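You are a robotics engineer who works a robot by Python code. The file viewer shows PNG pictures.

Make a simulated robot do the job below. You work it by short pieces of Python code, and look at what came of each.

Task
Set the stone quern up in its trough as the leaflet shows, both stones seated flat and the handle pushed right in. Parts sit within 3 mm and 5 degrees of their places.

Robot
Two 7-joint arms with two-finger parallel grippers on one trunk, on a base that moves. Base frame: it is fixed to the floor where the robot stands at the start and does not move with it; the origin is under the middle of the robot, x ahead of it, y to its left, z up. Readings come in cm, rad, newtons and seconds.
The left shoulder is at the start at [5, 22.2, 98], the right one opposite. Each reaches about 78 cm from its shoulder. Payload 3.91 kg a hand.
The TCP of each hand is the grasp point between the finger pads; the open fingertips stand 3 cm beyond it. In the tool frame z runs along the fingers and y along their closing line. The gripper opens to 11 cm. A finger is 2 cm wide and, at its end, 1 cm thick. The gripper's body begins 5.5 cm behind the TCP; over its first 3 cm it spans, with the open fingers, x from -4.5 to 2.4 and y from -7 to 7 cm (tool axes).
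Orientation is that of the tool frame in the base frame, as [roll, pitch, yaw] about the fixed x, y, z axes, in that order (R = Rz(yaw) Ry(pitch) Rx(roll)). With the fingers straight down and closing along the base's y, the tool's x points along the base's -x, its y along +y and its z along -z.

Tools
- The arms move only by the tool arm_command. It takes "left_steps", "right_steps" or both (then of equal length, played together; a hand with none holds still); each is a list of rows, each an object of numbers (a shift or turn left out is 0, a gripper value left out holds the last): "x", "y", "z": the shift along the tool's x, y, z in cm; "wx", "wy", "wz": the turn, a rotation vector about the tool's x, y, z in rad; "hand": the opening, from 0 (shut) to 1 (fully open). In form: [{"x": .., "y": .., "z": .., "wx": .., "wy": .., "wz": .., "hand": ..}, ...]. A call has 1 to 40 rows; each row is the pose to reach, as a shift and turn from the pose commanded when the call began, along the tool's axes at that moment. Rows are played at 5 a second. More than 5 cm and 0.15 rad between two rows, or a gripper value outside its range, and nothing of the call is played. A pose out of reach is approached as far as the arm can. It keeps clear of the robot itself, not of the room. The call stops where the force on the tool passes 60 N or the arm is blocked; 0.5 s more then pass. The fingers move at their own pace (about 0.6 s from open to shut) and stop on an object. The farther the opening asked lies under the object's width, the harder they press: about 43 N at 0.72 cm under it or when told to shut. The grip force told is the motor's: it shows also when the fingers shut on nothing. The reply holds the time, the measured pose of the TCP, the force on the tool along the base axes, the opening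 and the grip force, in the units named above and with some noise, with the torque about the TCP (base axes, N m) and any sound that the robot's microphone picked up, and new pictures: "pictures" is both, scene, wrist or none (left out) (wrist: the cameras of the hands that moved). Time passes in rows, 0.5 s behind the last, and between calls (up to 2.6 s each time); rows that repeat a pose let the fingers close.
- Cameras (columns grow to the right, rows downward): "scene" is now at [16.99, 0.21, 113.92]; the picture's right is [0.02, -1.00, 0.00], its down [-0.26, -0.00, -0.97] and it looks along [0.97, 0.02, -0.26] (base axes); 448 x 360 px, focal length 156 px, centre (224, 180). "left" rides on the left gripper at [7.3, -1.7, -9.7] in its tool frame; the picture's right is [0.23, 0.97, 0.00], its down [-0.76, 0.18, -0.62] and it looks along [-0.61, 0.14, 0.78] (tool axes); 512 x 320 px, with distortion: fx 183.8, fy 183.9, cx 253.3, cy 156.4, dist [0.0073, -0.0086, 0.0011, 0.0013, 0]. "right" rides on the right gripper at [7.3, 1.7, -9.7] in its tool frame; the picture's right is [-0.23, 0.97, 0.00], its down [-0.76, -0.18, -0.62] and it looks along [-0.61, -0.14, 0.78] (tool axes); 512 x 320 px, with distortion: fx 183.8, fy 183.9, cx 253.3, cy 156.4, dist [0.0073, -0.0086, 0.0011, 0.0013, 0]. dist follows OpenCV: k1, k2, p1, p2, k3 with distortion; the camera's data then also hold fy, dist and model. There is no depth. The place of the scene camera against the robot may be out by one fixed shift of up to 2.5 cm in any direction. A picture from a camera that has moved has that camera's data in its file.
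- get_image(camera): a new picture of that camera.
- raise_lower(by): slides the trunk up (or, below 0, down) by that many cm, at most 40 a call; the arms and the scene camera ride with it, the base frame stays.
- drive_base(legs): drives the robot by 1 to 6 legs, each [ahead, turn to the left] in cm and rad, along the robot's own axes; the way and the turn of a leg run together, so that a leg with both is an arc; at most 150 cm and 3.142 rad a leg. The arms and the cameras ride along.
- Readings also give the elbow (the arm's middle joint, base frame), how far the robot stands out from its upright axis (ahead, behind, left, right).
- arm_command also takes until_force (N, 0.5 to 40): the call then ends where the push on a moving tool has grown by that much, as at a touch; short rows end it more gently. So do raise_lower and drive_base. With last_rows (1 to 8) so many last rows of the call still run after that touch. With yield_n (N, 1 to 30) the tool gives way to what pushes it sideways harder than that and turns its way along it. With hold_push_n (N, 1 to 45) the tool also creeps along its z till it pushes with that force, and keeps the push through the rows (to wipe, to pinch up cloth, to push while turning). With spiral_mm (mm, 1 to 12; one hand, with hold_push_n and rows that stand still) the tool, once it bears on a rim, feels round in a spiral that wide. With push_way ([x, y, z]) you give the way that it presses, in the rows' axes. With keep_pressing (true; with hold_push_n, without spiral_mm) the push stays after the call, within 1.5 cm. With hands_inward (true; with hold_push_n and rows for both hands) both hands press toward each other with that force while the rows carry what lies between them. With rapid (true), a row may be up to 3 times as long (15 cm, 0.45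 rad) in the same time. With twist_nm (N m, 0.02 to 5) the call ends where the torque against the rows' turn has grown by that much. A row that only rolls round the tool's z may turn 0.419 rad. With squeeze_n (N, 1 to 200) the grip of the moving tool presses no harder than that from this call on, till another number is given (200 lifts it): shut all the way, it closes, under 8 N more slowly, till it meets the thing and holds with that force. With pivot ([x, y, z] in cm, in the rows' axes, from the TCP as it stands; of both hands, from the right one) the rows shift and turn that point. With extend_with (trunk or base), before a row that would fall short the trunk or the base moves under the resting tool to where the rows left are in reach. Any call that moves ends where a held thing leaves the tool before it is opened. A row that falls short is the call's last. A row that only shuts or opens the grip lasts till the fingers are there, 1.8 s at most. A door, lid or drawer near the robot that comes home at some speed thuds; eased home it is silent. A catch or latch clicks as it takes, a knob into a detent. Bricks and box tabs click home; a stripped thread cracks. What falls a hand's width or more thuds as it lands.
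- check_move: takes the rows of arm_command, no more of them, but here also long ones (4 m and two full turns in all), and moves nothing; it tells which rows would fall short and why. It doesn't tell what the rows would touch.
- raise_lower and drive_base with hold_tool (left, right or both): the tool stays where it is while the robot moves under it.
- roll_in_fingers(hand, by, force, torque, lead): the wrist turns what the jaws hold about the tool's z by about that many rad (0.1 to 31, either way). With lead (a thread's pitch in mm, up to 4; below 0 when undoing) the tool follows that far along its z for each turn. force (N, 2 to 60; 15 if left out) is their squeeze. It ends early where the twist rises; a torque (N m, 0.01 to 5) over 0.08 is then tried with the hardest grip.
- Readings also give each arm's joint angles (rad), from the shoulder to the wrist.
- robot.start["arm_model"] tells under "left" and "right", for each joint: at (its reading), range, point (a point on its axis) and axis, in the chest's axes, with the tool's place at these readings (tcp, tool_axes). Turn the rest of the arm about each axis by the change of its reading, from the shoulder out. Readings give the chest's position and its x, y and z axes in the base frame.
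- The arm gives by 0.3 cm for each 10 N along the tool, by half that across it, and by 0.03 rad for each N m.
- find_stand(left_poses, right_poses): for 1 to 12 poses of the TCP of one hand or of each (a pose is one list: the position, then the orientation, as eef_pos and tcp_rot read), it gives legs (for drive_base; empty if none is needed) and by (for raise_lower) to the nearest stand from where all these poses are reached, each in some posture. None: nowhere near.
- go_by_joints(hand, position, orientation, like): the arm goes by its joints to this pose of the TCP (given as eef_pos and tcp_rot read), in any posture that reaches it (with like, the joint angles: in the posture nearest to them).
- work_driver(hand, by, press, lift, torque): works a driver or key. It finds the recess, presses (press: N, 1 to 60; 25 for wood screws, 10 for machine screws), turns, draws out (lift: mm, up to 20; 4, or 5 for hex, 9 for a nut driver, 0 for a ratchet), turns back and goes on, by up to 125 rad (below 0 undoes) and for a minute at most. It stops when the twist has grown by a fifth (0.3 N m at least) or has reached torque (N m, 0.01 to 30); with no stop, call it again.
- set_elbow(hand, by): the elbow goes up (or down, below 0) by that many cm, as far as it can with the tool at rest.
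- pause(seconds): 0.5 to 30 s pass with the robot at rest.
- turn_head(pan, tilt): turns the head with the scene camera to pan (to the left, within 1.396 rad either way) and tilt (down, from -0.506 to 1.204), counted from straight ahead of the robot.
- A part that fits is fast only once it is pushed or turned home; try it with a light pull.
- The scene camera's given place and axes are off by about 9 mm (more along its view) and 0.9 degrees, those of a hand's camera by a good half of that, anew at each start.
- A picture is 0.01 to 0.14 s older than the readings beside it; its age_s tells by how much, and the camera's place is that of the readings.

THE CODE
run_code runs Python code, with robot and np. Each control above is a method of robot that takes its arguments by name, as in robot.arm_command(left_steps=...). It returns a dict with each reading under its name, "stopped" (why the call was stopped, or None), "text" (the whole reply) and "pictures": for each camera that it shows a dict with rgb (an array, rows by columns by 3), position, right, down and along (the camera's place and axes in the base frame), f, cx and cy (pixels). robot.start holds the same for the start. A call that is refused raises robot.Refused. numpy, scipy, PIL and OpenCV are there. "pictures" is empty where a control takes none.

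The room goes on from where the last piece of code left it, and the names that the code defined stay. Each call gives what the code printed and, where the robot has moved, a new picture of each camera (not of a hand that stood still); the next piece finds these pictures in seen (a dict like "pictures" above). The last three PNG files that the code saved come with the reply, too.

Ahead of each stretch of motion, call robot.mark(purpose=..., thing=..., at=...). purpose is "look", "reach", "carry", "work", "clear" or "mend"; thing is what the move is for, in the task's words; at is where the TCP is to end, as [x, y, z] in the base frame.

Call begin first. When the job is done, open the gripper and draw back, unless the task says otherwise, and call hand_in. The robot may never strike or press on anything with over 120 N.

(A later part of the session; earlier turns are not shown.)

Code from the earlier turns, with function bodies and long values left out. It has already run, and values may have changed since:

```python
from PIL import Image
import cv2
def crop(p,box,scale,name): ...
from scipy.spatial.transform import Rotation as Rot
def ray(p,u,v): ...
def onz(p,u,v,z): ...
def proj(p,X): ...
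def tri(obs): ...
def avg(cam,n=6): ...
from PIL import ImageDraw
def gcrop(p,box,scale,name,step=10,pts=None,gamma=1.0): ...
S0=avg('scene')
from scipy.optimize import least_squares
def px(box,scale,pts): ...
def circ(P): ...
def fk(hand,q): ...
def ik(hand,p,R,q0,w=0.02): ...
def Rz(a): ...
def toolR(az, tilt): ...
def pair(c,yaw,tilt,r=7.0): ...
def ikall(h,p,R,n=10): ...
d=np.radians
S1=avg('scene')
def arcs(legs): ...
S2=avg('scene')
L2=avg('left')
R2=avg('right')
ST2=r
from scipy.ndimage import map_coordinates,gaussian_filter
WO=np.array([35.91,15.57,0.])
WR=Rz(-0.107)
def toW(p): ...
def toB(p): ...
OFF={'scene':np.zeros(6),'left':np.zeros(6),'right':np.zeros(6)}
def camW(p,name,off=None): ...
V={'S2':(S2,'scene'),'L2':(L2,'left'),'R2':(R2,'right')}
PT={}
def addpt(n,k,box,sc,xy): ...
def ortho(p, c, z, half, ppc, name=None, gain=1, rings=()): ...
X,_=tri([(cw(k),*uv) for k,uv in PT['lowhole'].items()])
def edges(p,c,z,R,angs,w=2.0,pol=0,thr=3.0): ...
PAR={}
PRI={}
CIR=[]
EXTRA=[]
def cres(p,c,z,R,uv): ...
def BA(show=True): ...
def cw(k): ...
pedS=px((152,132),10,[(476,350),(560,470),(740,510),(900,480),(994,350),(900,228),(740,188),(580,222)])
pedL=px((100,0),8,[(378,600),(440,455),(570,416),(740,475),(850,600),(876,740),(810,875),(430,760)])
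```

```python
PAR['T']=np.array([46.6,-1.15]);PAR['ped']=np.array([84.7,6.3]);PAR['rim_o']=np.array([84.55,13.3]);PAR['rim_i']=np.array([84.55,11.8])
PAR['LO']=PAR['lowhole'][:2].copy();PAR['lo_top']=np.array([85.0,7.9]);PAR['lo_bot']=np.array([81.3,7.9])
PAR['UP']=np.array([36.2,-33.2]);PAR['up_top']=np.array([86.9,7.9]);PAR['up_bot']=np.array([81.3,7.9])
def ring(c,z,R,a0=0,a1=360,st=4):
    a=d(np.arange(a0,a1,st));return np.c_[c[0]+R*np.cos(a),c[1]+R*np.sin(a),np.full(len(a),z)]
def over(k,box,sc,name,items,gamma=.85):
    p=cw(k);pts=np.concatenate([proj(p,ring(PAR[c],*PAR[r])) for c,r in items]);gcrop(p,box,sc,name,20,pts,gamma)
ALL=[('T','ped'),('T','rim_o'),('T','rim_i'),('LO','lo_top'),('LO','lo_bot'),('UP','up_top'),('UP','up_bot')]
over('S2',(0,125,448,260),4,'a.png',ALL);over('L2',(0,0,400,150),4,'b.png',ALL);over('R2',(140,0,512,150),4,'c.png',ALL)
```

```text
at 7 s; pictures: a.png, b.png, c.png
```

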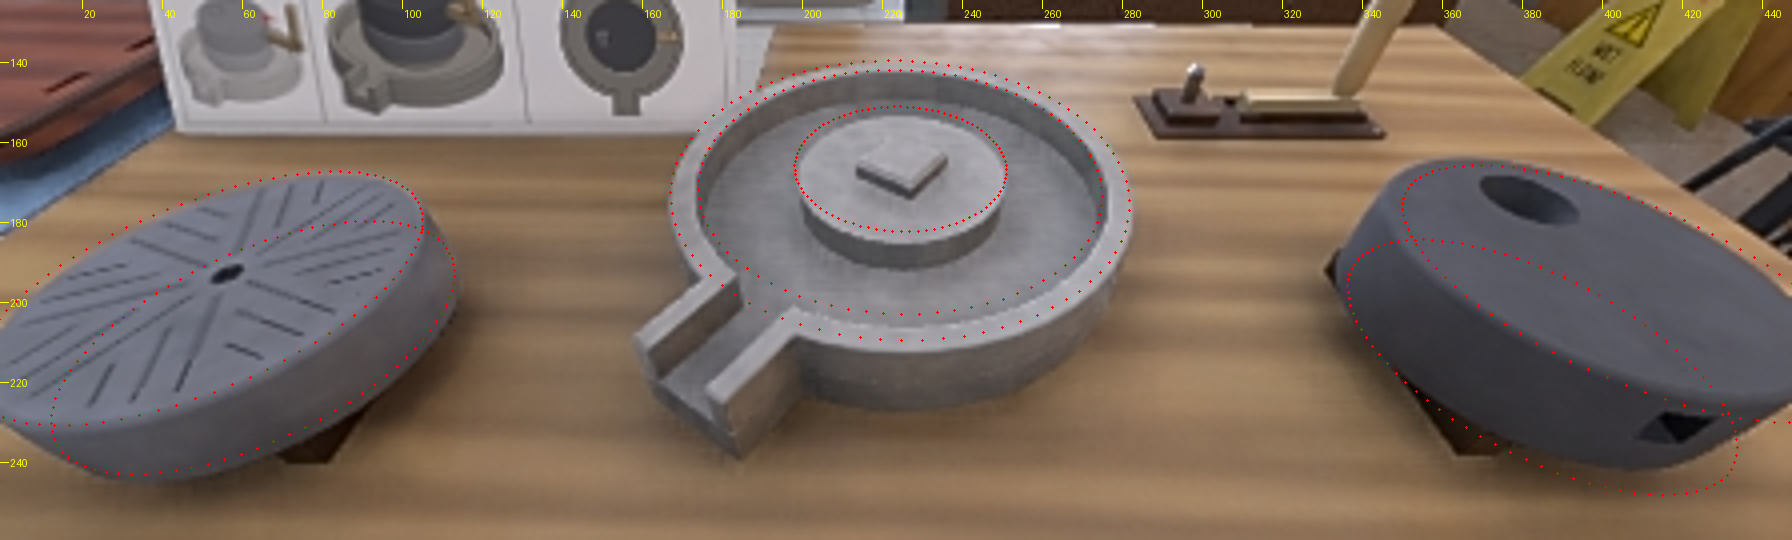

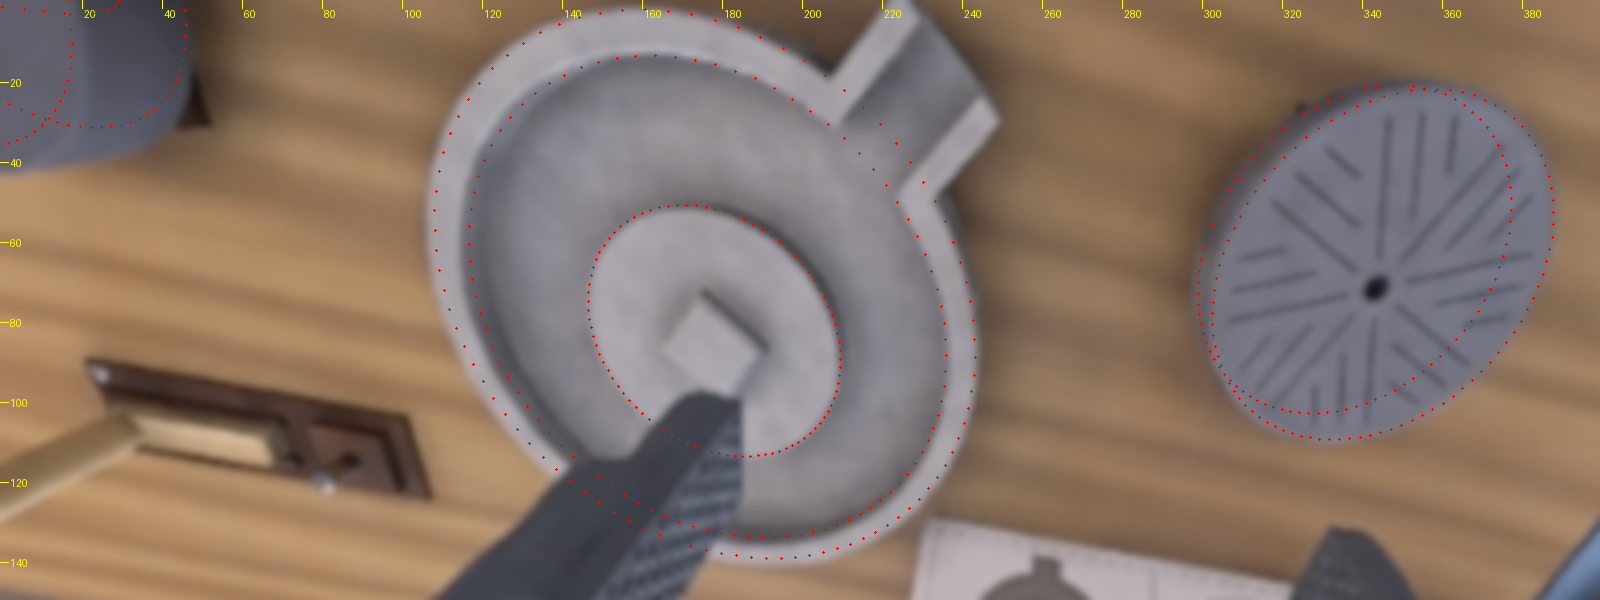

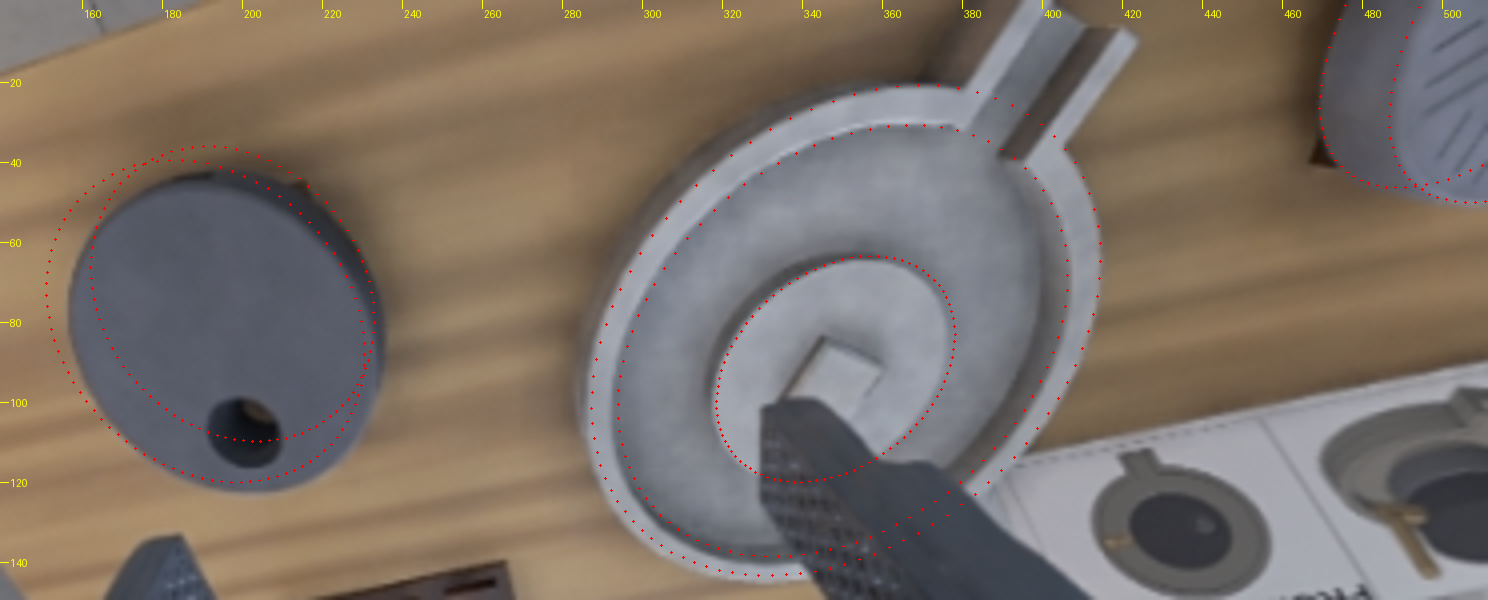

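```python
PAR['UP']=np.array([36.9,-32.7]);PAR['up_top']=np.array([86.9,7.7]);PAR['up_bot']=np.array([81.3,7.7])
PAR['ped']=np.array([84.2,6.3]);PAR['rim_o']=np.array([84.2,13.5]);PAR['rim_i']=np.array([84.2,12.])
SPEC=[('S2','T','ped',[(0,360)],-1),('L2','T','ped',[(30,300)],-1),('R2','T','ped',[(70,300)],-1),
('S2','T','rim_i',[(-100,105)],1),('S2','T','rim_o',[(165,240)],-1),('S2','T','rim_o',[(250,300),(75,125)],0),
('L2','T','rim_i',[(180,315),(5,110)],1),('L2','T','rim_o',[(165,315),(5,130)],0),
('R2','T','rim_i',[(180,355),(75,125)],1),('R2','T','rim_o',[(165,355),(75,130)],0),
('S2','LO','lo_top',[(-40,95)],0),('S2','LO','lo_bot',[(150,205),(265,295)],0),('L2','LO','lo_top',[(-10,160)],0),('L2','LO','lo_bot',[(240,310)],0),('R2','LO','lo_bot',[(240,285)],0),
('S2','UP','up_top',[(-90,40)],0),('S2','UP','up_bot',[(165,205)],0),('R2','UP','up_top',[(-130,30)],0),('R2','UP','up_bot',[(65,105)],0)]
def snap(w,spec=None):
    CIR.clear()
    for k,c,rn,rgs,pol in (spec or SPEC):
        a=d(np.concatenate([np.arange(a0,a1,8) for a0,a1 in rgs]))
        uv=edges(cw(k),PAR[c],*PAR[rn],a,w,pol)
        if len(uv)>1: CIR.append((k,c,rn,uv,.4))
for n in ('lo_top','lo_bot','up_top','up_bot'): PRI[n]=(PAR[n].copy(),np.array([3,1.]))
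EXTRA[:]=[lambda P,C:np.r_[(P['LO']-P['lowhole'][:2])/.03,(P['rim_o'][0]-P['rim_i'][0])/.03,[(P[n][1]-P['lo_top'][1])/.08 for n in('lo_bot','up_top','up_bot')],(P['lo_bot'][0]-P['up_bot'][0])/.2,[(P[n][2]-P['rim_o'][0])/.05 for n in PT if n.startswith('sp_')],(P['rack_l'][2]-P['rack_r'][2])/.05]]
snap(3);BA(False);snap(2);BA()
over('S2',(0,125,448,260),4,'a.png',ALL);over('L2',(0,0,400,150),4,'b.png',ALL);over('R2',(140,0,512,150),4,'c.png',ALL)
```

```text
scene [ 0.573  0.472  1.303  0.003  0.007 -0.011] +- [0.235 0.366 0.248 0.003 0.004 0.003]
left [-0.044  0.016  0.142  0.003  0.002  0.001] +- [0.276 0.239 0.246 0.003 0.003 0.004]
right [ 0.034 -0.019 -0.263  0.008  0.002  0.001] +- [0.282 0.237 0.248 0.003 0.003 0.004]
sp_lo [33.867 10.978 84.559] +- [0.269 0.302 0.566]
sp_li [33.14  10.029 84.563] +- [0.263 0.293 0.566]
sp_lroot [37.461  8.664 84.564] +- [0.283 0.284 0.566]
sp_liroot [37.69   6.969 84.559] +- [0.284 0.271 0.566]
sp_rroot [34.061  3.649 84.572] +- [0.263 0.248 0.566]
sp_riroot [35.784  3.95  84.559] +- [0.271 0.251 0.566]
sp_ri [31.177  7.09  84.568] +- [0.264 0.27  0.566]
rack_l [ 56.986 -21.315  79.875] +- [0.498 0.369 0.657]
rack_r [ 57.287 -39.466  79.872] +- [0.521 0.584 0.658]
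lowhole [36.111 30.029 85.773] +- [0.298 0.514 0.566]
pintop [ 60.268 -24.195  84.042] +- [0.552 0.417 0.632]
feed [ 40.798 -33.241  87.272] +- [0.338 0.486 0.563]
T [46.647 -1.26 ] +- [0.347 0.237]
ped [84.207  6.274] +- [0.568 0.084]
rim_o [84.544 13.524] +- [0.564 0.179]
rim_i [84.54  12.098] +- [0.564 0.16 ]
LO [36.12 30.03] +- [0.298 0.513]
lo_top [85.636  7.858] +- [0.561 0.113]
lo_bot [81.803  7.953] +- [0.609 0.119]
UP [ 36.93  -32.665] +- [0.298 0.459]
up_top [87.046  7.749] +- [0.549 0.118]
up_bot [81.873  7.843] +- [0.612 0.119]
{'pri scene': 0.7, 'pri left': 0.32, 'pri right': 0.68, 'pri lo_top': 0.15, 'pri lo_bot': 0.12, 'pri up_top': 0.05, 'pri up_bot': 0.17, 'sp_lo S2': 2.67, 'sp_lo L2': 0.98, 'sp_lo R2': 0.2, 'sp_li S2': 1.58, 'sp_li L2': 0.4, 'sp_li R2': 0.3, 'sp_lroot S2': 2.92, 'sp_lroot L2': 0.31, 'sp_lroot R2': 0.46, 'sp_liroot S2': 3.86, 'sp_liroot L2': 0.2, 'sp_liroot R2': 0.69, 'sp_rroot S2': 2.47, 'sp_rroot L2': 0.38, 'sp_rroot R2': 0.3, 'sp_riroot S2': 3.12, 'sp_riroot L2': 0.63, 'sp_riroot R2': 0.35, 'sp_ri S2': 2.39, 'sp_ri L2': 0.84, 'rack_l S2': 0.07, 'rack_l R2': 0.26, 'rack_l L2': 0.22, 'rack_r S2': 0.5, 'rack_r R2': 0.37, 'rack_r L2': 0.5, 'lowhole S2': 0.24, 'lowhole L2': 0.69, 'pintop S2': 1.17, 'pintop R2': 0.46, 'pintop L2': 0.83, 'feed S2': 0.04, 'feed R2': 0.04, 'T ped S2': 0.59, 'T ped L2': 0.38, 'T ped R2': 0.34, 'T rim_i S2': 0.26, 'T rim_o S2': 0.65, 'T rim_i L2': 0.5, 'T rim_o L2': 0.4, 'T rim_i R2': 0.39, 'T rim_o R2': 0.4, 'LO lo_top S2': 1.16, 'LO lo_bot S2': 1.34, 'LO lo_top L2': 0.6, 'LO lo_bot L2': 0.75, 'LO lo_bot R2': 0.32, 'UP up_top S2': 0.42, 'UP up_bot S2': 0.26, 'UP up_top R2': 0.28, 'UP up_bot R2': 0.49, 'x 0': 0.55}
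at 7 s; pictures: a.png, b.png, c.png
```

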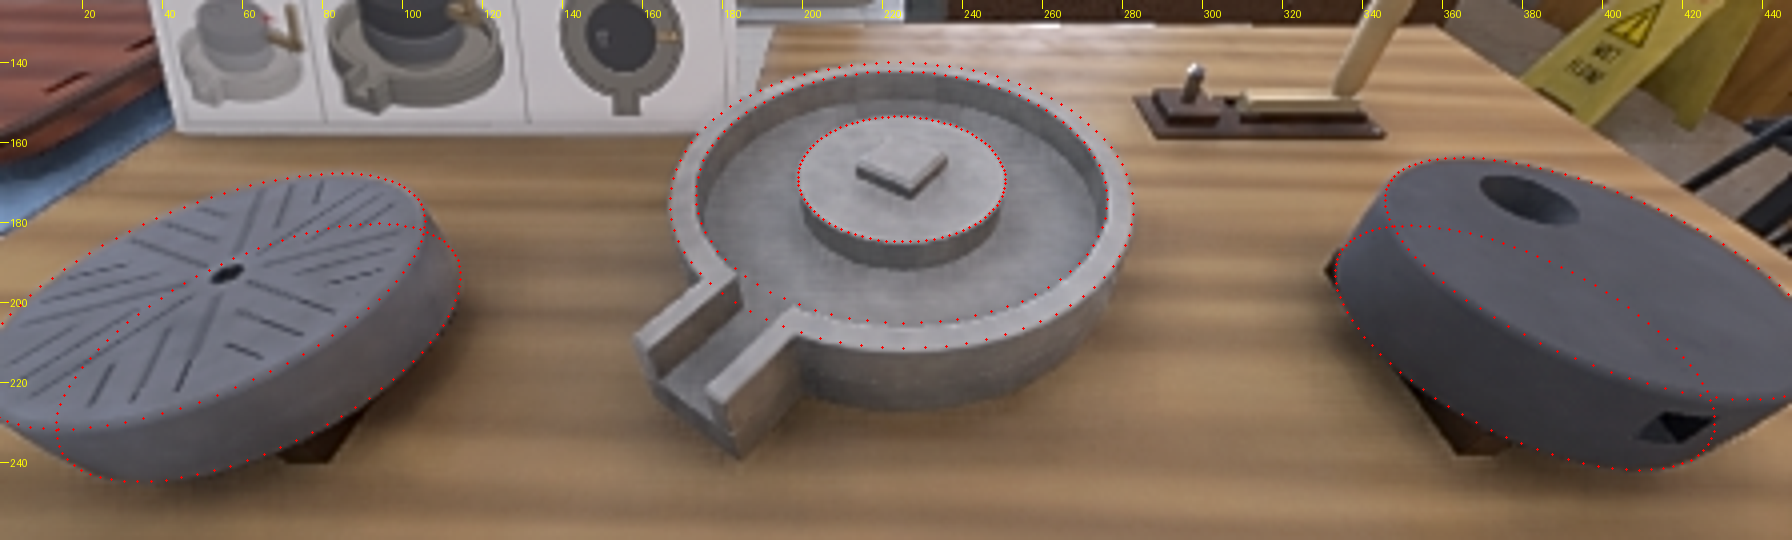

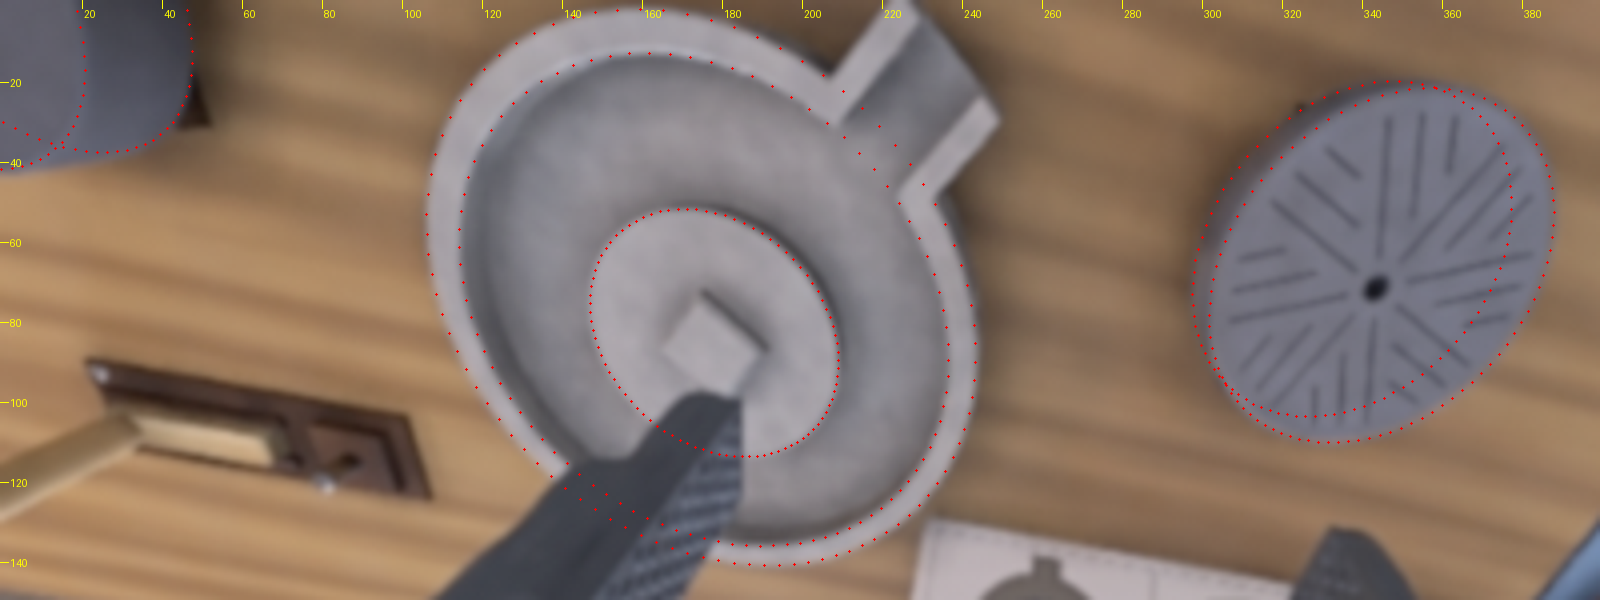

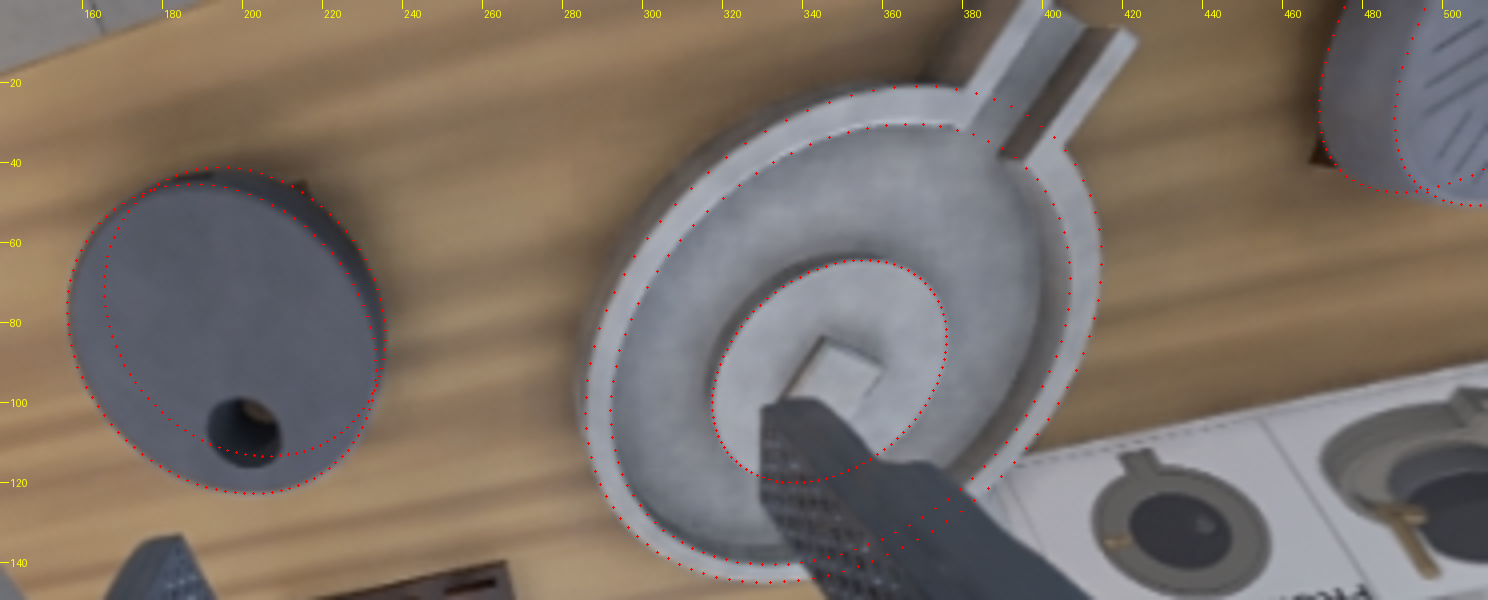

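```python
for n in PT:
    if n.startswith('sp_'): u,v=PT[n]['S2'];PT[n]['S2']=(u,v+3)
BA(False);snap(2);BA(False)
print({k:PAR[k].round(2) for k in PAR})
LAST=ST2
def pose(h,r=None):
    r=r or LAST
    return toW(r[h+'_eef_pos']),WR.T@Rot.from_euler('xyz',r[h+'_tcp_rot']).as_matrix()
def rows(h,poses,hand=None,ref=None):
    p0,R0=ref or pose(h);out=[]
    for i,(p,R) in enumerate(poses):
        t=R0.T@(p-p0);w=Rot.from_matrix(R0.T@R).as_rotvec()
        o=dict(zip(('x','y','z','wx','wy','wz'),map(float,np.r_[t,w])))
        if hand is not None:o['hand']=float(hand[i] if np.ndim(hand) else hand)
        out.append(o)
    return out
def show(r):
    print('t',r['t'],'stopped:',r['stopped'])
    for h in('left','right'):
        p,R=pose(h,r)
        print(h,p.round(2),'az %.1f tilt %.1f roll %.1f'%(np.degrees(np.arctan2(R[0,1],-R[1,1])),np.degrees(np.arctan2(-R[2,2],R[2,0])),np.degrees(R[2,1])),'F',(WR.T@r[h+'_contact_force']).round(1),'M',(WR.T@r[h+'_ft_torque']).round(2),'w',r[h+'_gripper_width'],r[h+'_gripper_force'],'q',r[h+'_joint angles'])
    print('chest',toW(r['chest position']).round(2),[l for l in r['text'].split('\n') if not l.startswith(('left_','right_','t:','trunk','robot x','stands','chest','head'))])
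def cmd(**k):
    global LAST
    LAST=robot.arm_command(**k);show(LAST);return LAST
def ss(t): return t*t*(3-2*t)
def bez(P,t):
    P=[np.array(p,float) for p in P]
    while len(P)>1:P=[a+(b-a)*t for a,b in zip(P,P[1:])]
    return P[0]
TILT=d(40)
def grip(c,yaw,back=0,tilt=None,R_=7.9):
    # c: stone axis at contact height
    tilt=tilt or TILT;out={}
    for h,sg in(('left',1),('right',-1)):
        az=yaw-sg*np.pi/2;R=toolR(az,tilt)
        tip=np.array(c,float)-(np.sqrt(R_**2-5.5**2)+back)*np.array([np.cos(az),np.sin(az),0])
        out[h]=(tip-3*R[:,2]-1.0*R[:,0],R)
    return out
def sim(h,poses,q=None,ev=4):
    q=np.array(LAST[h+'_joint angles']) if q is None else q;ch=toW(LAST['chest position'])
    for i,(p,R) in enumerate(poses):
        q,e,m=ik(h,p-ch,R,q,w=.05)
        if i%ev==ev-1 or e>.2: print(h,i,round(e,2),round(m,2),q.round(2),(fk(h,q)[2][3]+ch).round(0))
    return q
YAW=d(33)
G=grip([*PAR['LO'],83.7+9],YAW,back=3.5)
N=22;PATH={}
for h,az1 in(('left',2*np.pi+YAW-np.pi/2),('right',YAW+np.pi/2)):
    p0,_=pose(h);p1=G[h][0]
    PATH[h]=[(bez([p0,[p1[0],p1[1],p0[2]-8],p1],ss(t)),toolR(np.pi+(az1-np.pi)*ss(t),np.pi/2+(TILT-np.pi/2)*ss(t))) for t in np.arange(1,N+1)/N]
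    print(p0,p1);sim(h,PATH[h])
print(robot.check_move(left_steps=rows('left',PATH['left']),right_steps=rows('right',PATH['right']))['text'])
```

```text
{'scene': array([ 0.49,  0.16,  1.31, -0.  ,  0.01, -0.01]), 'left': array([ 0.01, -0.05,  0.15,  0.  ,  0.  ,  0.  ]), 'right': array([ 0.  ,  0.03, -0.24,  0.01,  0.  ,  0.  ]), 'sp_lo': array([33.78, 11.03, 84.51]), 'sp_li': array([33.04, 10.08, 84.5 ]), 'sp_lroot': array([37.38,  8.7 , 84.51]), 'sp_liroot': array([37.63,  7.01, 84.52]), 'sp_rroot': array([33.97,  3.69, 84.51]), 'sp_riroot': array([35.71,  3.99, 84.51]), 'sp_ri': array([31.07,  7.14, 84.51]), 'rack_l': array([ 56.9 , -21.29,  79.85]), 'rack_r': array([ 57.19, -39.43,  79.84]), 'lowhole': array([36.08, 29.93, 85.97]), 'pintop': array([ 60.18, -24.16,  84.02]), 'feed': array([ 40.76, -33.19,  87.31]), 'T': array([46.59, -1.23]), 'ped': array([84.24,  6.27]), 'rim_o': array([84.51, 13.52]), 'rim_i': array([84.52, 12.1 ]), 'LO': array([36.09, 29.93]), 'lo_top': array([85.81,  7.83]), 'lo_bot': array([81.94,  7.88]), 'UP': array([ 36.86, -32.6 ]), 'up_top': array([87.1 ,  7.74]), 'up_bot': array([82.  ,  7.82])}
[ 38.30840584  12.83458383 113.78      ] [29.49035772 40.0900656  93.86231839]
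left 3 0.0 0.0 [ 2.52  0.58 -1.82  1.4  -0.75  2.01 -2.04] [ 21.  37. 119.]
left 7 0.0 0.0 [ 2.64  0.88 -2.07  1.56 -0.65  2.01 -1.75] [ 16.  44. 115.]
left 11 0.0 0.02 [ 2.75  1.29 -2.22  1.66 -0.69  1.98 -1.33] [ 10.  50. 106.]
left 15 0.0 0.1 [ 2.82  1.74 -2.15  1.8  -0.87  1.9  -0.91] [ 5. 52. 94.]
left 19 0.0 0.18 [ 2.79  2.03 -2.03  1.96 -1.05  1.79 -0.69] [ 2. 50. 87.]
[ 35.15982989 -20.12014071 115.56      ] [42.68358444 19.77427801 93.86231839]
right 3 0.0 0.05 [ 2.64  0.42 -1.99  1.31 -0.6   1.95 -2.19] [ 19. -33. 122.]
right 7 0.0 0.1 [ 2.45  0.03 -1.99  0.97 -0.4   1.9  -1.91] [ 25. -21. 120.]
right 11 0.0 0.07 [ 2.17 -0.34 -2.    0.46 -0.26  1.9  -1.65] [ 28. -11. 113.]
right 15 0.0 0.06 [ 1.92 -0.34 -1.68  0.49 -0.5   1.65 -1.39] [ 31. -10. 107.]
right 19 0.0 0.22 [ 1.82 -0.19 -1.68  0.8  -0.48  1.33 -1.27] [ 33. -15. 105.]
right hand would fall short: row 13 (row 13: the arm would meet the robot's body; short by 1.2 cm and 0.035 rad; another posture of the arm reaches the last pose; with extend_with the robot looks for a place from which the rows are in reach)
at 7 s; pictures: scene
```

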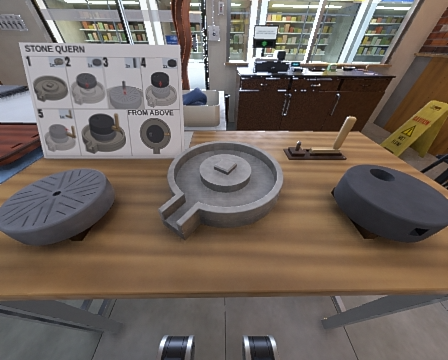

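```python
YAW=d(30)
G=grip([*PAR['LO'],83.8+8],YAW,back=3.0)
N=22;PATH={}
for h,az1 in(('left',2*np.pi+YAW-np.pi/2),('right',YAW+np.pi/2)):
    p0,_=pose(h);p1=G[h][0];k=1.0 if h=='left' else 1.35
    mid=[p1[0],p1[1],p0[2]-8] if h=='left' else [p1[0]-2,p1[1]-14,p0[2]-12]
    PATH[h]=[(bez([p0,mid,p1],ss(t)),toolR(np.pi+(az1-np.pi)*ss(min(1,k*t)),np.pi/2+(TILT-np.pi/2)*ss(min(1,1.35*t)))) for t in np.arange(1,N+1)/N]
def chk(P):
    print(robot.check_move(**{h+'_steps':rows(h,P[h]) for h in P})['text'])
more=[grip([*PAR['LO'],83.8],YAW,1),grip([*PAR['LO'],83.8],YAW,-1),grip([*PAR['LO'],91],YAW,-1),grip([*PAR['T'],91],YAW-d(14),-1),grip([*PAR['T'],86],YAW-d(14),-1),grip([*PAR['T'],86],YAW-d(37),-1),grip([*PAR['T'],86],YAW-d(65),-1)]
chk({h:PATH[h]+[m[h] for m in more] for h in PATH})
for h in PATH:
    q=sim(h,PATH[h]);sim(h,[m[h] for m in more],q,1)
    print(max(np.linalg.norm(a[0]-b[0]) for a,b in zip(PATH[h],PATH[h][1:])),max(Rot.from_matrix(a[1].T@b[1]).magnitude() for a,b in zip(PATH[h],PATH[h][1:])))
print([round(np.linalg.norm(a[0]-b[0])) for a,b in zip(PATH['left'],PATH['right'])])
```

```text
right hand would fall short: row 29 (row 29: joint 3 at its end (1 is at the shoulder); short by 0.7 cm and 0.105 rad; another posture of the arm reaches the last pose; with extend_with the robot looks for a place from which the rows are in reach)
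left 3 0.0 0.0 [ 2.55  0.55 -1.91  1.36 -0.68  2.01 -2.1 ] [ 20.  36. 120.]
left 7 0.0 0.0 [ 2.68  0.81 -2.27  1.47 -0.49  2.01 -1.87] [ 16.  43. 117.]
left 11 0.0 0.07 [ 2.83  1.26 -2.47  1.57 -0.49  1.94 -1.47] [ 10.  50. 107.]
left 15 0.0 0.03 [ 2.94  1.79 -2.31  1.74 -0.8   1.87 -0.98] [ 5. 52. 93.]
left 19 0.0 0.1 [ 2.87  2.04 -2.13  1.93 -1.06  1.81 -0.75] [ 3. 49. 86.]
left 0 0.0 0.18 [ 2.78  2.24 -2.25  2.03 -1.25  1.68 -0.85] [ 0. 47. 81.]
left 1 0.0 0.16 [ 2.81  2.22 -2.31  2.06 -1.27  1.63 -0.81] [ 1. 47. 82.]
left 2 0.0 0.08 [ 2.89  2.06 -2.24  2.04 -1.12  1.66 -0.66] [ 3. 49. 86.]
left 3 0.0 0.56 [ 2.09  0.85 -1.99  1.95 -0.89  0.61 -0.5 ] [ 24.  43. 108.]
left 4 0.0 0.51 [ 2.    0.84 -2.05  1.98 -0.96  0.5  -0.53] [ 25.  43. 106.]
left 5 0.0 0.77 [ 1.76  0.72 -1.79  1.57 -0.65  0.98 -1.15] [ 28.  40. 102.]
left 6 0.0 0.41 [ 1.66  0.34 -1.71  0.89 -0.57  1.6  -1.64] [ 34.  30. 100.]
2.7760894623225503 0.1602777075348282
right 3 0.0 0.03 [ 2.64  0.48 -2.02  1.34 -0.58  1.97 -2.15] [ 19. -34. 122.]
right 7 0.0 0.2 [ 2.47  0.28 -2.08  1.24 -0.29  1.81 -1.76] [ 24. -29. 120.]
right 11 0.0 0.48 [ 2.29  0.15 -2.09  1.23 -0.06  1.42 -1.48] [ 28. -25. 117.]
right 15 0.0 0.41 [ 2.13  0.01 -2.08  1.19  0.02  1.12 -1.42] [ 31. -21. 113.]
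right 19 0.0 0.25 [ 2.02 -0.15 -2.08  1.01  0.01  1.11 -1.43] [ 32. -16. 110.]
right 0 0.0 0.18 [ 1.87 -0.22 -2.13  1.   -0.02  0.97 -1.51] [ 33. -14. 105.]
right 1 0.0 0.13 [ 1.87 -0.27 -2.13  0.98 -0.01  0.95 -1.49] [ 32. -13. 105.]
right 2 0.0 0.14 [ 2.   -0.26 -2.08  0.95  0.02  1.06 -1.4 ] [ 31. -13. 109.]
right 3 0.0 0.27 [ 2.13  0.54 -2.3   1.36 -0.09  1.19 -1.6 ] [ 28. -36. 111.]
right 4 0.0 0.25 [ 2.04  0.54 -2.31  1.38 -0.1   1.11 -1.67] [ 29. -36. 109.]
right 5 0.0 0.07 [ 2.28  0.68 -2.49  1.83 -0.06  0.59 -1.43] [ 24. -40. 112.]
right 6 0.0 0.27 [ 2.08  0.92 -2.1   2.24 -1.82  0.49  0.55] [ 22. -45. 107.]
3.260046651843402 0.12506018976434763
[33, 33, 33, 33, 33, 33, 33, 32, 32, 32, 31, 30, 30, 29, 28, 27, 26, 25, 24, 24, 23, 23]
at 7 s; pictures: scene
```

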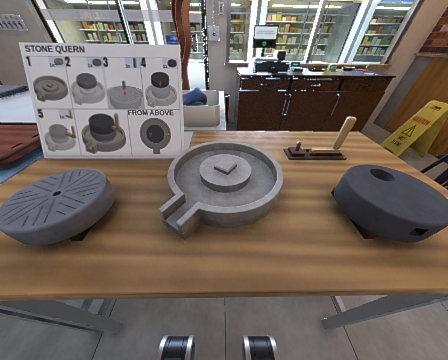

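```python
YAW=d(33)
G=grip([*PAR['LO'],83.8+8],YAW,back=3.0)
N=25;PATH={}
for h,az1 in(('left',2*np.pi+YAW-np.pi/2),('right',YAW+np.pi/2)):
    p0,_=pose(h);p1=G[h][0];k=1.0 if h=='left' else 1.35
    mid=[p1[0],p1[1],p0[2]-8] if h=='left' else [p1[0]-2,p1[1]-14,p0[2]-12]
    PATH[h]=[(bez([p0,mid,p1],ss(t)),toolR(np.pi+(az1-np.pi)*ss(min(1,k*t)),np.pi/2+(TILT-np.pi/2)*ss(min(1,1.35*t)))) for t in np.arange(1,N+1)/N]
more=[grip([*PAR['LO'],83.8],YAW,1),grip([*PAR['LO'],83.8],YAW,-1),grip([*PAR['LO'],91],YAW,-1),grip([*PAR['T'],91],YAW-d(14),-1),grip([*PAR['T'],86],YAW-d(14),-1),grip([*PAR['T'],86],YAW-d(37),-1),grip([*PAR['T'],86],YAW-d(60),-1)]
t=robot.check_move(**{h+'_steps':rows(h,PATH[h]+[m[h] for m in more[:-1]]) for h in PATH})['text'];print(t)
chk({h:PATH[h]+[m[h] for m in more] for h in PATH})
if 'short' not in t:
    robot.mark(purpose="reach",thing="lower stone",at=list(toB(more[0]['right'][0])))
    cmd(left_steps=rows('left',PATH['left']),right_steps=rows('right',PATH['right']))
    print(G)
    S3=avg('scene');L3=avg('left');R3=avg('right');ST3=LAST
    V['L3']=(L3,'left');V['R3']=(R3,'right')
    over('L3',(0,0,512,240),3,'a.png',[('LO','lo_top'),('LO','lo_bot')]);over('R3',(0,0,512,240),3,'b.png',ALL[:5])
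```

```text
every row is in reach
every row is in reach
t 12.1 stopped: None
left [29.84 39.61 92.87] az -56.9 tilt 40.0 roll -0.1 F [-0.2  0.6  0. ] M [ 0.04 -0.03 -0.02] w 11.0 0.1 q [2.491, 2.037, -1.887, 2.011, -1.014, 1.618, -0.745]
right [42.43 20.2  93.03] az 123.1 tilt 40.0 roll 0.1 F [ 0.7 -0.2  1.1] M [-0.    0.03  0.01] w 10.99 0.2 q [1.969, -0.225, -2.068, 0.852, -0.014, 1.213, -1.454]
chest [-0.   -0.14 97.76] ["left joints allow a turn about the tool's z of: [2.269, -4.014]", "right joints allow a turn about the tool's z of: [2.618, -1.745]"]
{'left': (array([29.76267724, 39.67073031, 92.96231839]), array([[ 0.35008722, -0.83867057,  0.41721771],
       [-0.53908705, -0.54463904, -0.64245893],
       [ 0.76604444,  0.        , -0.64278761]])), 'right': (array([42.41126492, 20.1936133 , 92.96231839]), array([[-0.35008722,  0.83867057, -0.41721771],
       [ 0.53908705,  0.54463904,  0.64245893],
       [ 0.76604444,  0.        , -0.64278761]]))}
at 12 s; pictures: scene, right, left, a.png, b.png
```

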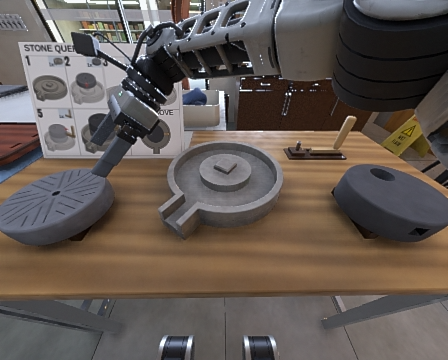

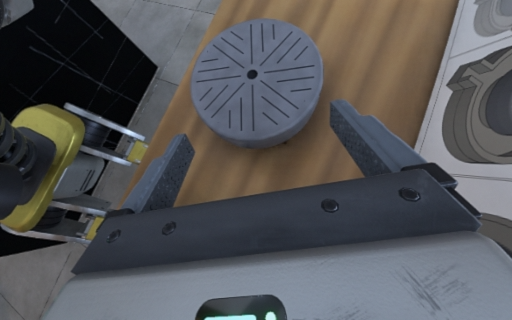

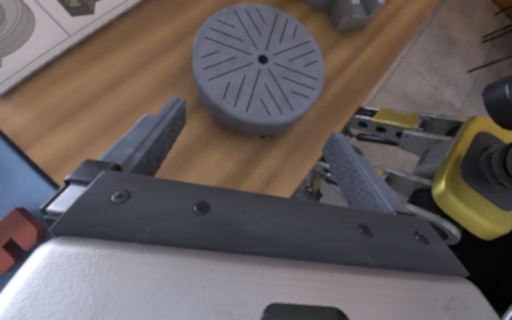

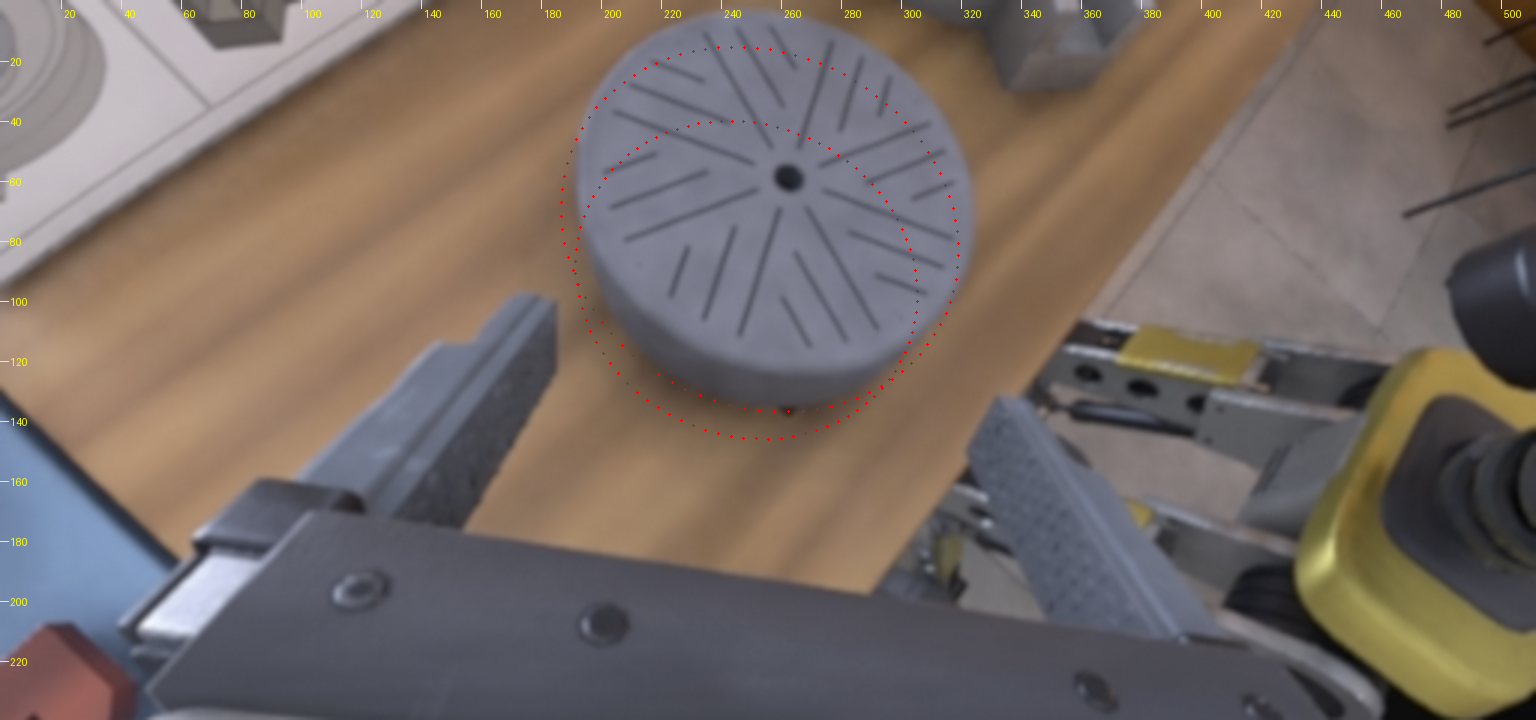

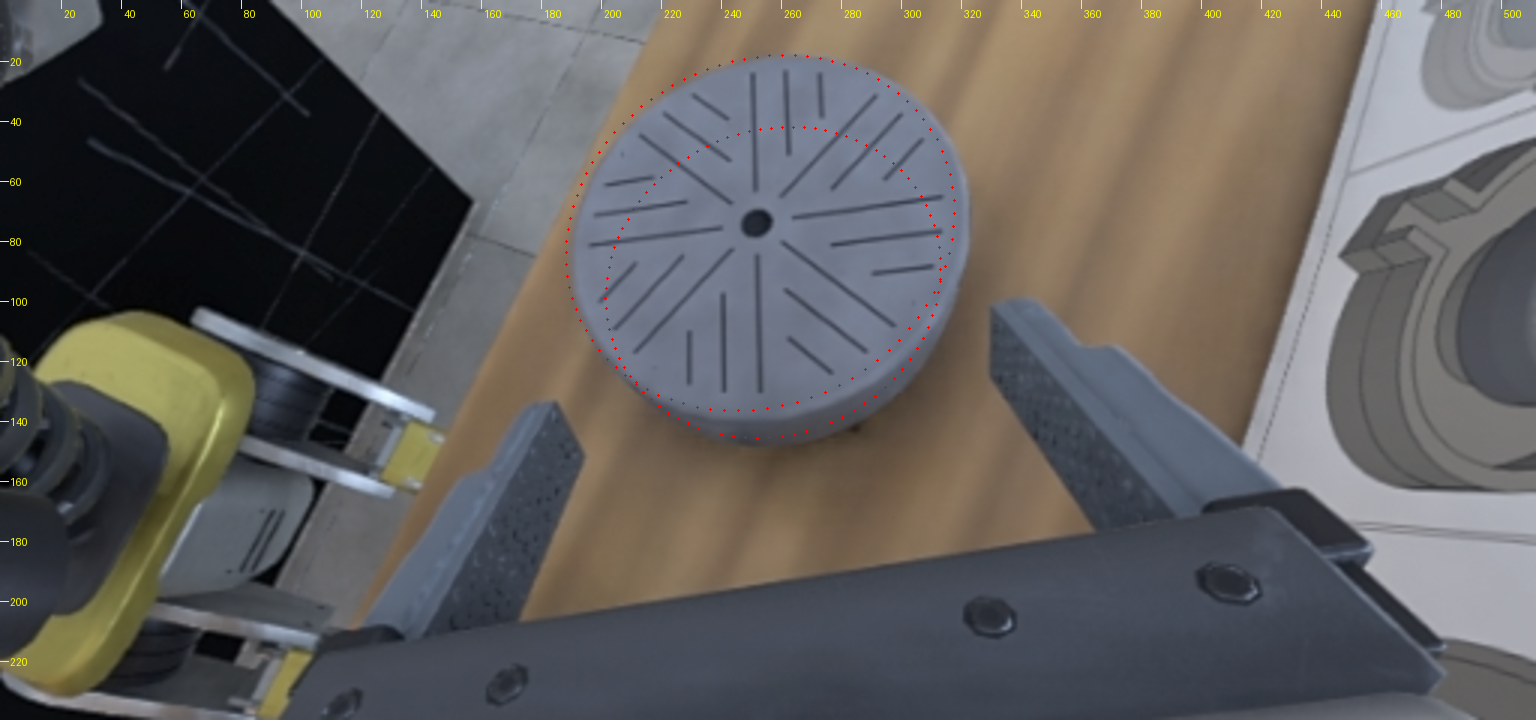

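```python
addpt('lowhole','L3',(0,0),3,(789,177.5));addpt('lowhole','R3',(0,0),3,(757,223))
for n in('left','right'): PRI[n]=(np.zeros(6),np.r_[.35,.35,.5,[.008]*3])
BA()
ortho(cw('R3'),PAR['lowhole'],PAR['lowhole'][2],10,45,'a.png',1.4,[7.8]);ortho(cw('L3'),PAR['lowhole'],PAR['lowhole'][2],10,45,'b.png',1.4,[7.8])
```

```text
scene [ 0.725 -0.299  1.638 -0.005  0.014 -0.005] +- [0.11  0.119 0.286 0.002 0.003 0.003]
left [-0.509  0.257  0.397  0.002 -0.004  0.006] +- [0.115 0.14  0.271 0.003 0.003 0.004]
right [-0.107  0.284 -0.015  0.01  -0.001  0.007] +- [0.119 0.135 0.334 0.003 0.003 0.003]
sp_lo [34.277 10.57  84.824] +- [0.141 0.078 0.22 ]
sp_li [33.533  9.634 84.813] +- [0.144 0.077 0.221]
sp_lroot [37.829  8.242 84.828] +- [0.147 0.073 0.221]
sp_liroot [38.064  6.558 84.834] +- [0.152 0.072 0.221]
sp_rroot [34.417  3.293 84.829] +- [0.161 0.069 0.22 ]
sp_riroot [36.14   3.578 84.825] +- [0.16  0.069 0.221]
sp_ri [31.562  6.732 84.83 ] +- [0.155 0.079 0.221]
rack_l [ 57.001 -21.651  80.214] +- [0.292 0.178 0.29 ]
rack_r [ 57.16  -39.657  80.211] +- [0.352 0.275 0.291]
lowhole [36.686 29.286 86.292] +- [0.083 0.069 0.207]
pintop [ 60.237 -24.527  84.351] +- [0.333 0.22  0.329]
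feed [ 40.893 -33.339  87.612] +- [0.294 0.206 0.284]
T [46.905 -1.681] +- [0.166 0.059]
ped [84.561  6.217] +- [0.218 0.022]
rim_o [84.827 13.42 ] +- [0.217 0.042]
rim_i [84.835 12.003] +- [0.217 0.038]
LO [36.689 29.291] +- [0.086 0.072]
lo_top [86.123  7.759] +- [0.214 0.038]
lo_bot [82.283  7.806] +- [0.214 0.042]
UP [ 37.033 -32.732] +- [0.275 0.146]
up_top [87.401  7.68 ] +- [0.245 0.055]
up_bot [82.337  7.759] +- [0.252 0.058]
{'pri scene': 0.84, 'pri left': 0.83, 'pri right': 0.7, 'pri lo_top': 0.28, 'pri lo_bot': 0.24, 'pri up_top': 0.12, 'pri up_bot': 0.25, 'sp_lo S2': 0.26, 'sp_lo L2': 0.53, 'sp_lo R2': 0.21, 'sp_li S2': 0.93, 'sp_li L2': 0.4, 'sp_li R2': 0.26, 'sp_lroot S2': 0.34, 'sp_lroot L2': 0.18, 'sp_lroot R2': 0.23, 'sp_liroot S2': 0.81, 'sp_liroot L2': 0.01, 'sp_liroot R2': 0.56, 'sp_rroot S2': 0.19, 'sp_rroot L2': 0.14, 'sp_rroot R2': 0.24, 'sp_riroot S2': 0.25, 'sp_riroot L2': 0.36, 'sp_riroot R2': 0.21, 'sp_ri S2': 0.17, 'sp_ri L2': 0.14, 'rack_l S2': 0.23, 'rack_l R2': 0.34, 'rack_l L2': 0.33, 'rack_r S2': 0.31, 'rack_r R2': 0.2, 'rack_r L2': 0.3, 'lowhole S2': 0.23, 'lowhole L2': 0.84, 'lowhole L3': 0.11, 'lowhole R3': 0.11, 'pintop S2': 0.91, 'pintop R2': 0.4, 'pintop L2': 0.68, 'feed S2': 0.15, 'feed R2': 0.18, 'T ped S2': 0.36, 'T ped L2': 0.36, 'T ped R2': 0.3, 'T rim_i S2': 0.22, 'T rim_o S2': 0.54, 'T rim_i L2': 0.51, 'T rim_o L2': 0.38, 'T rim_i R2': 0.42, 'T rim_o R2': 0.3, 'LO lo_top S2': 1.13, 'LO lo_bot S2': 1.22, 'LO lo_top L2': 0.62, 'LO lo_bot L2': 0.81, 'LO lo_bot R2': 0.28, 'UP up_top S2': 0.36, 'UP up_bot S2': 0.14, 'UP up_top R2': 0.23, 'UP up_bot R2': 0.48, 'x 0': 0.33}
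at 12 s; pictures: a.png, b.png
```

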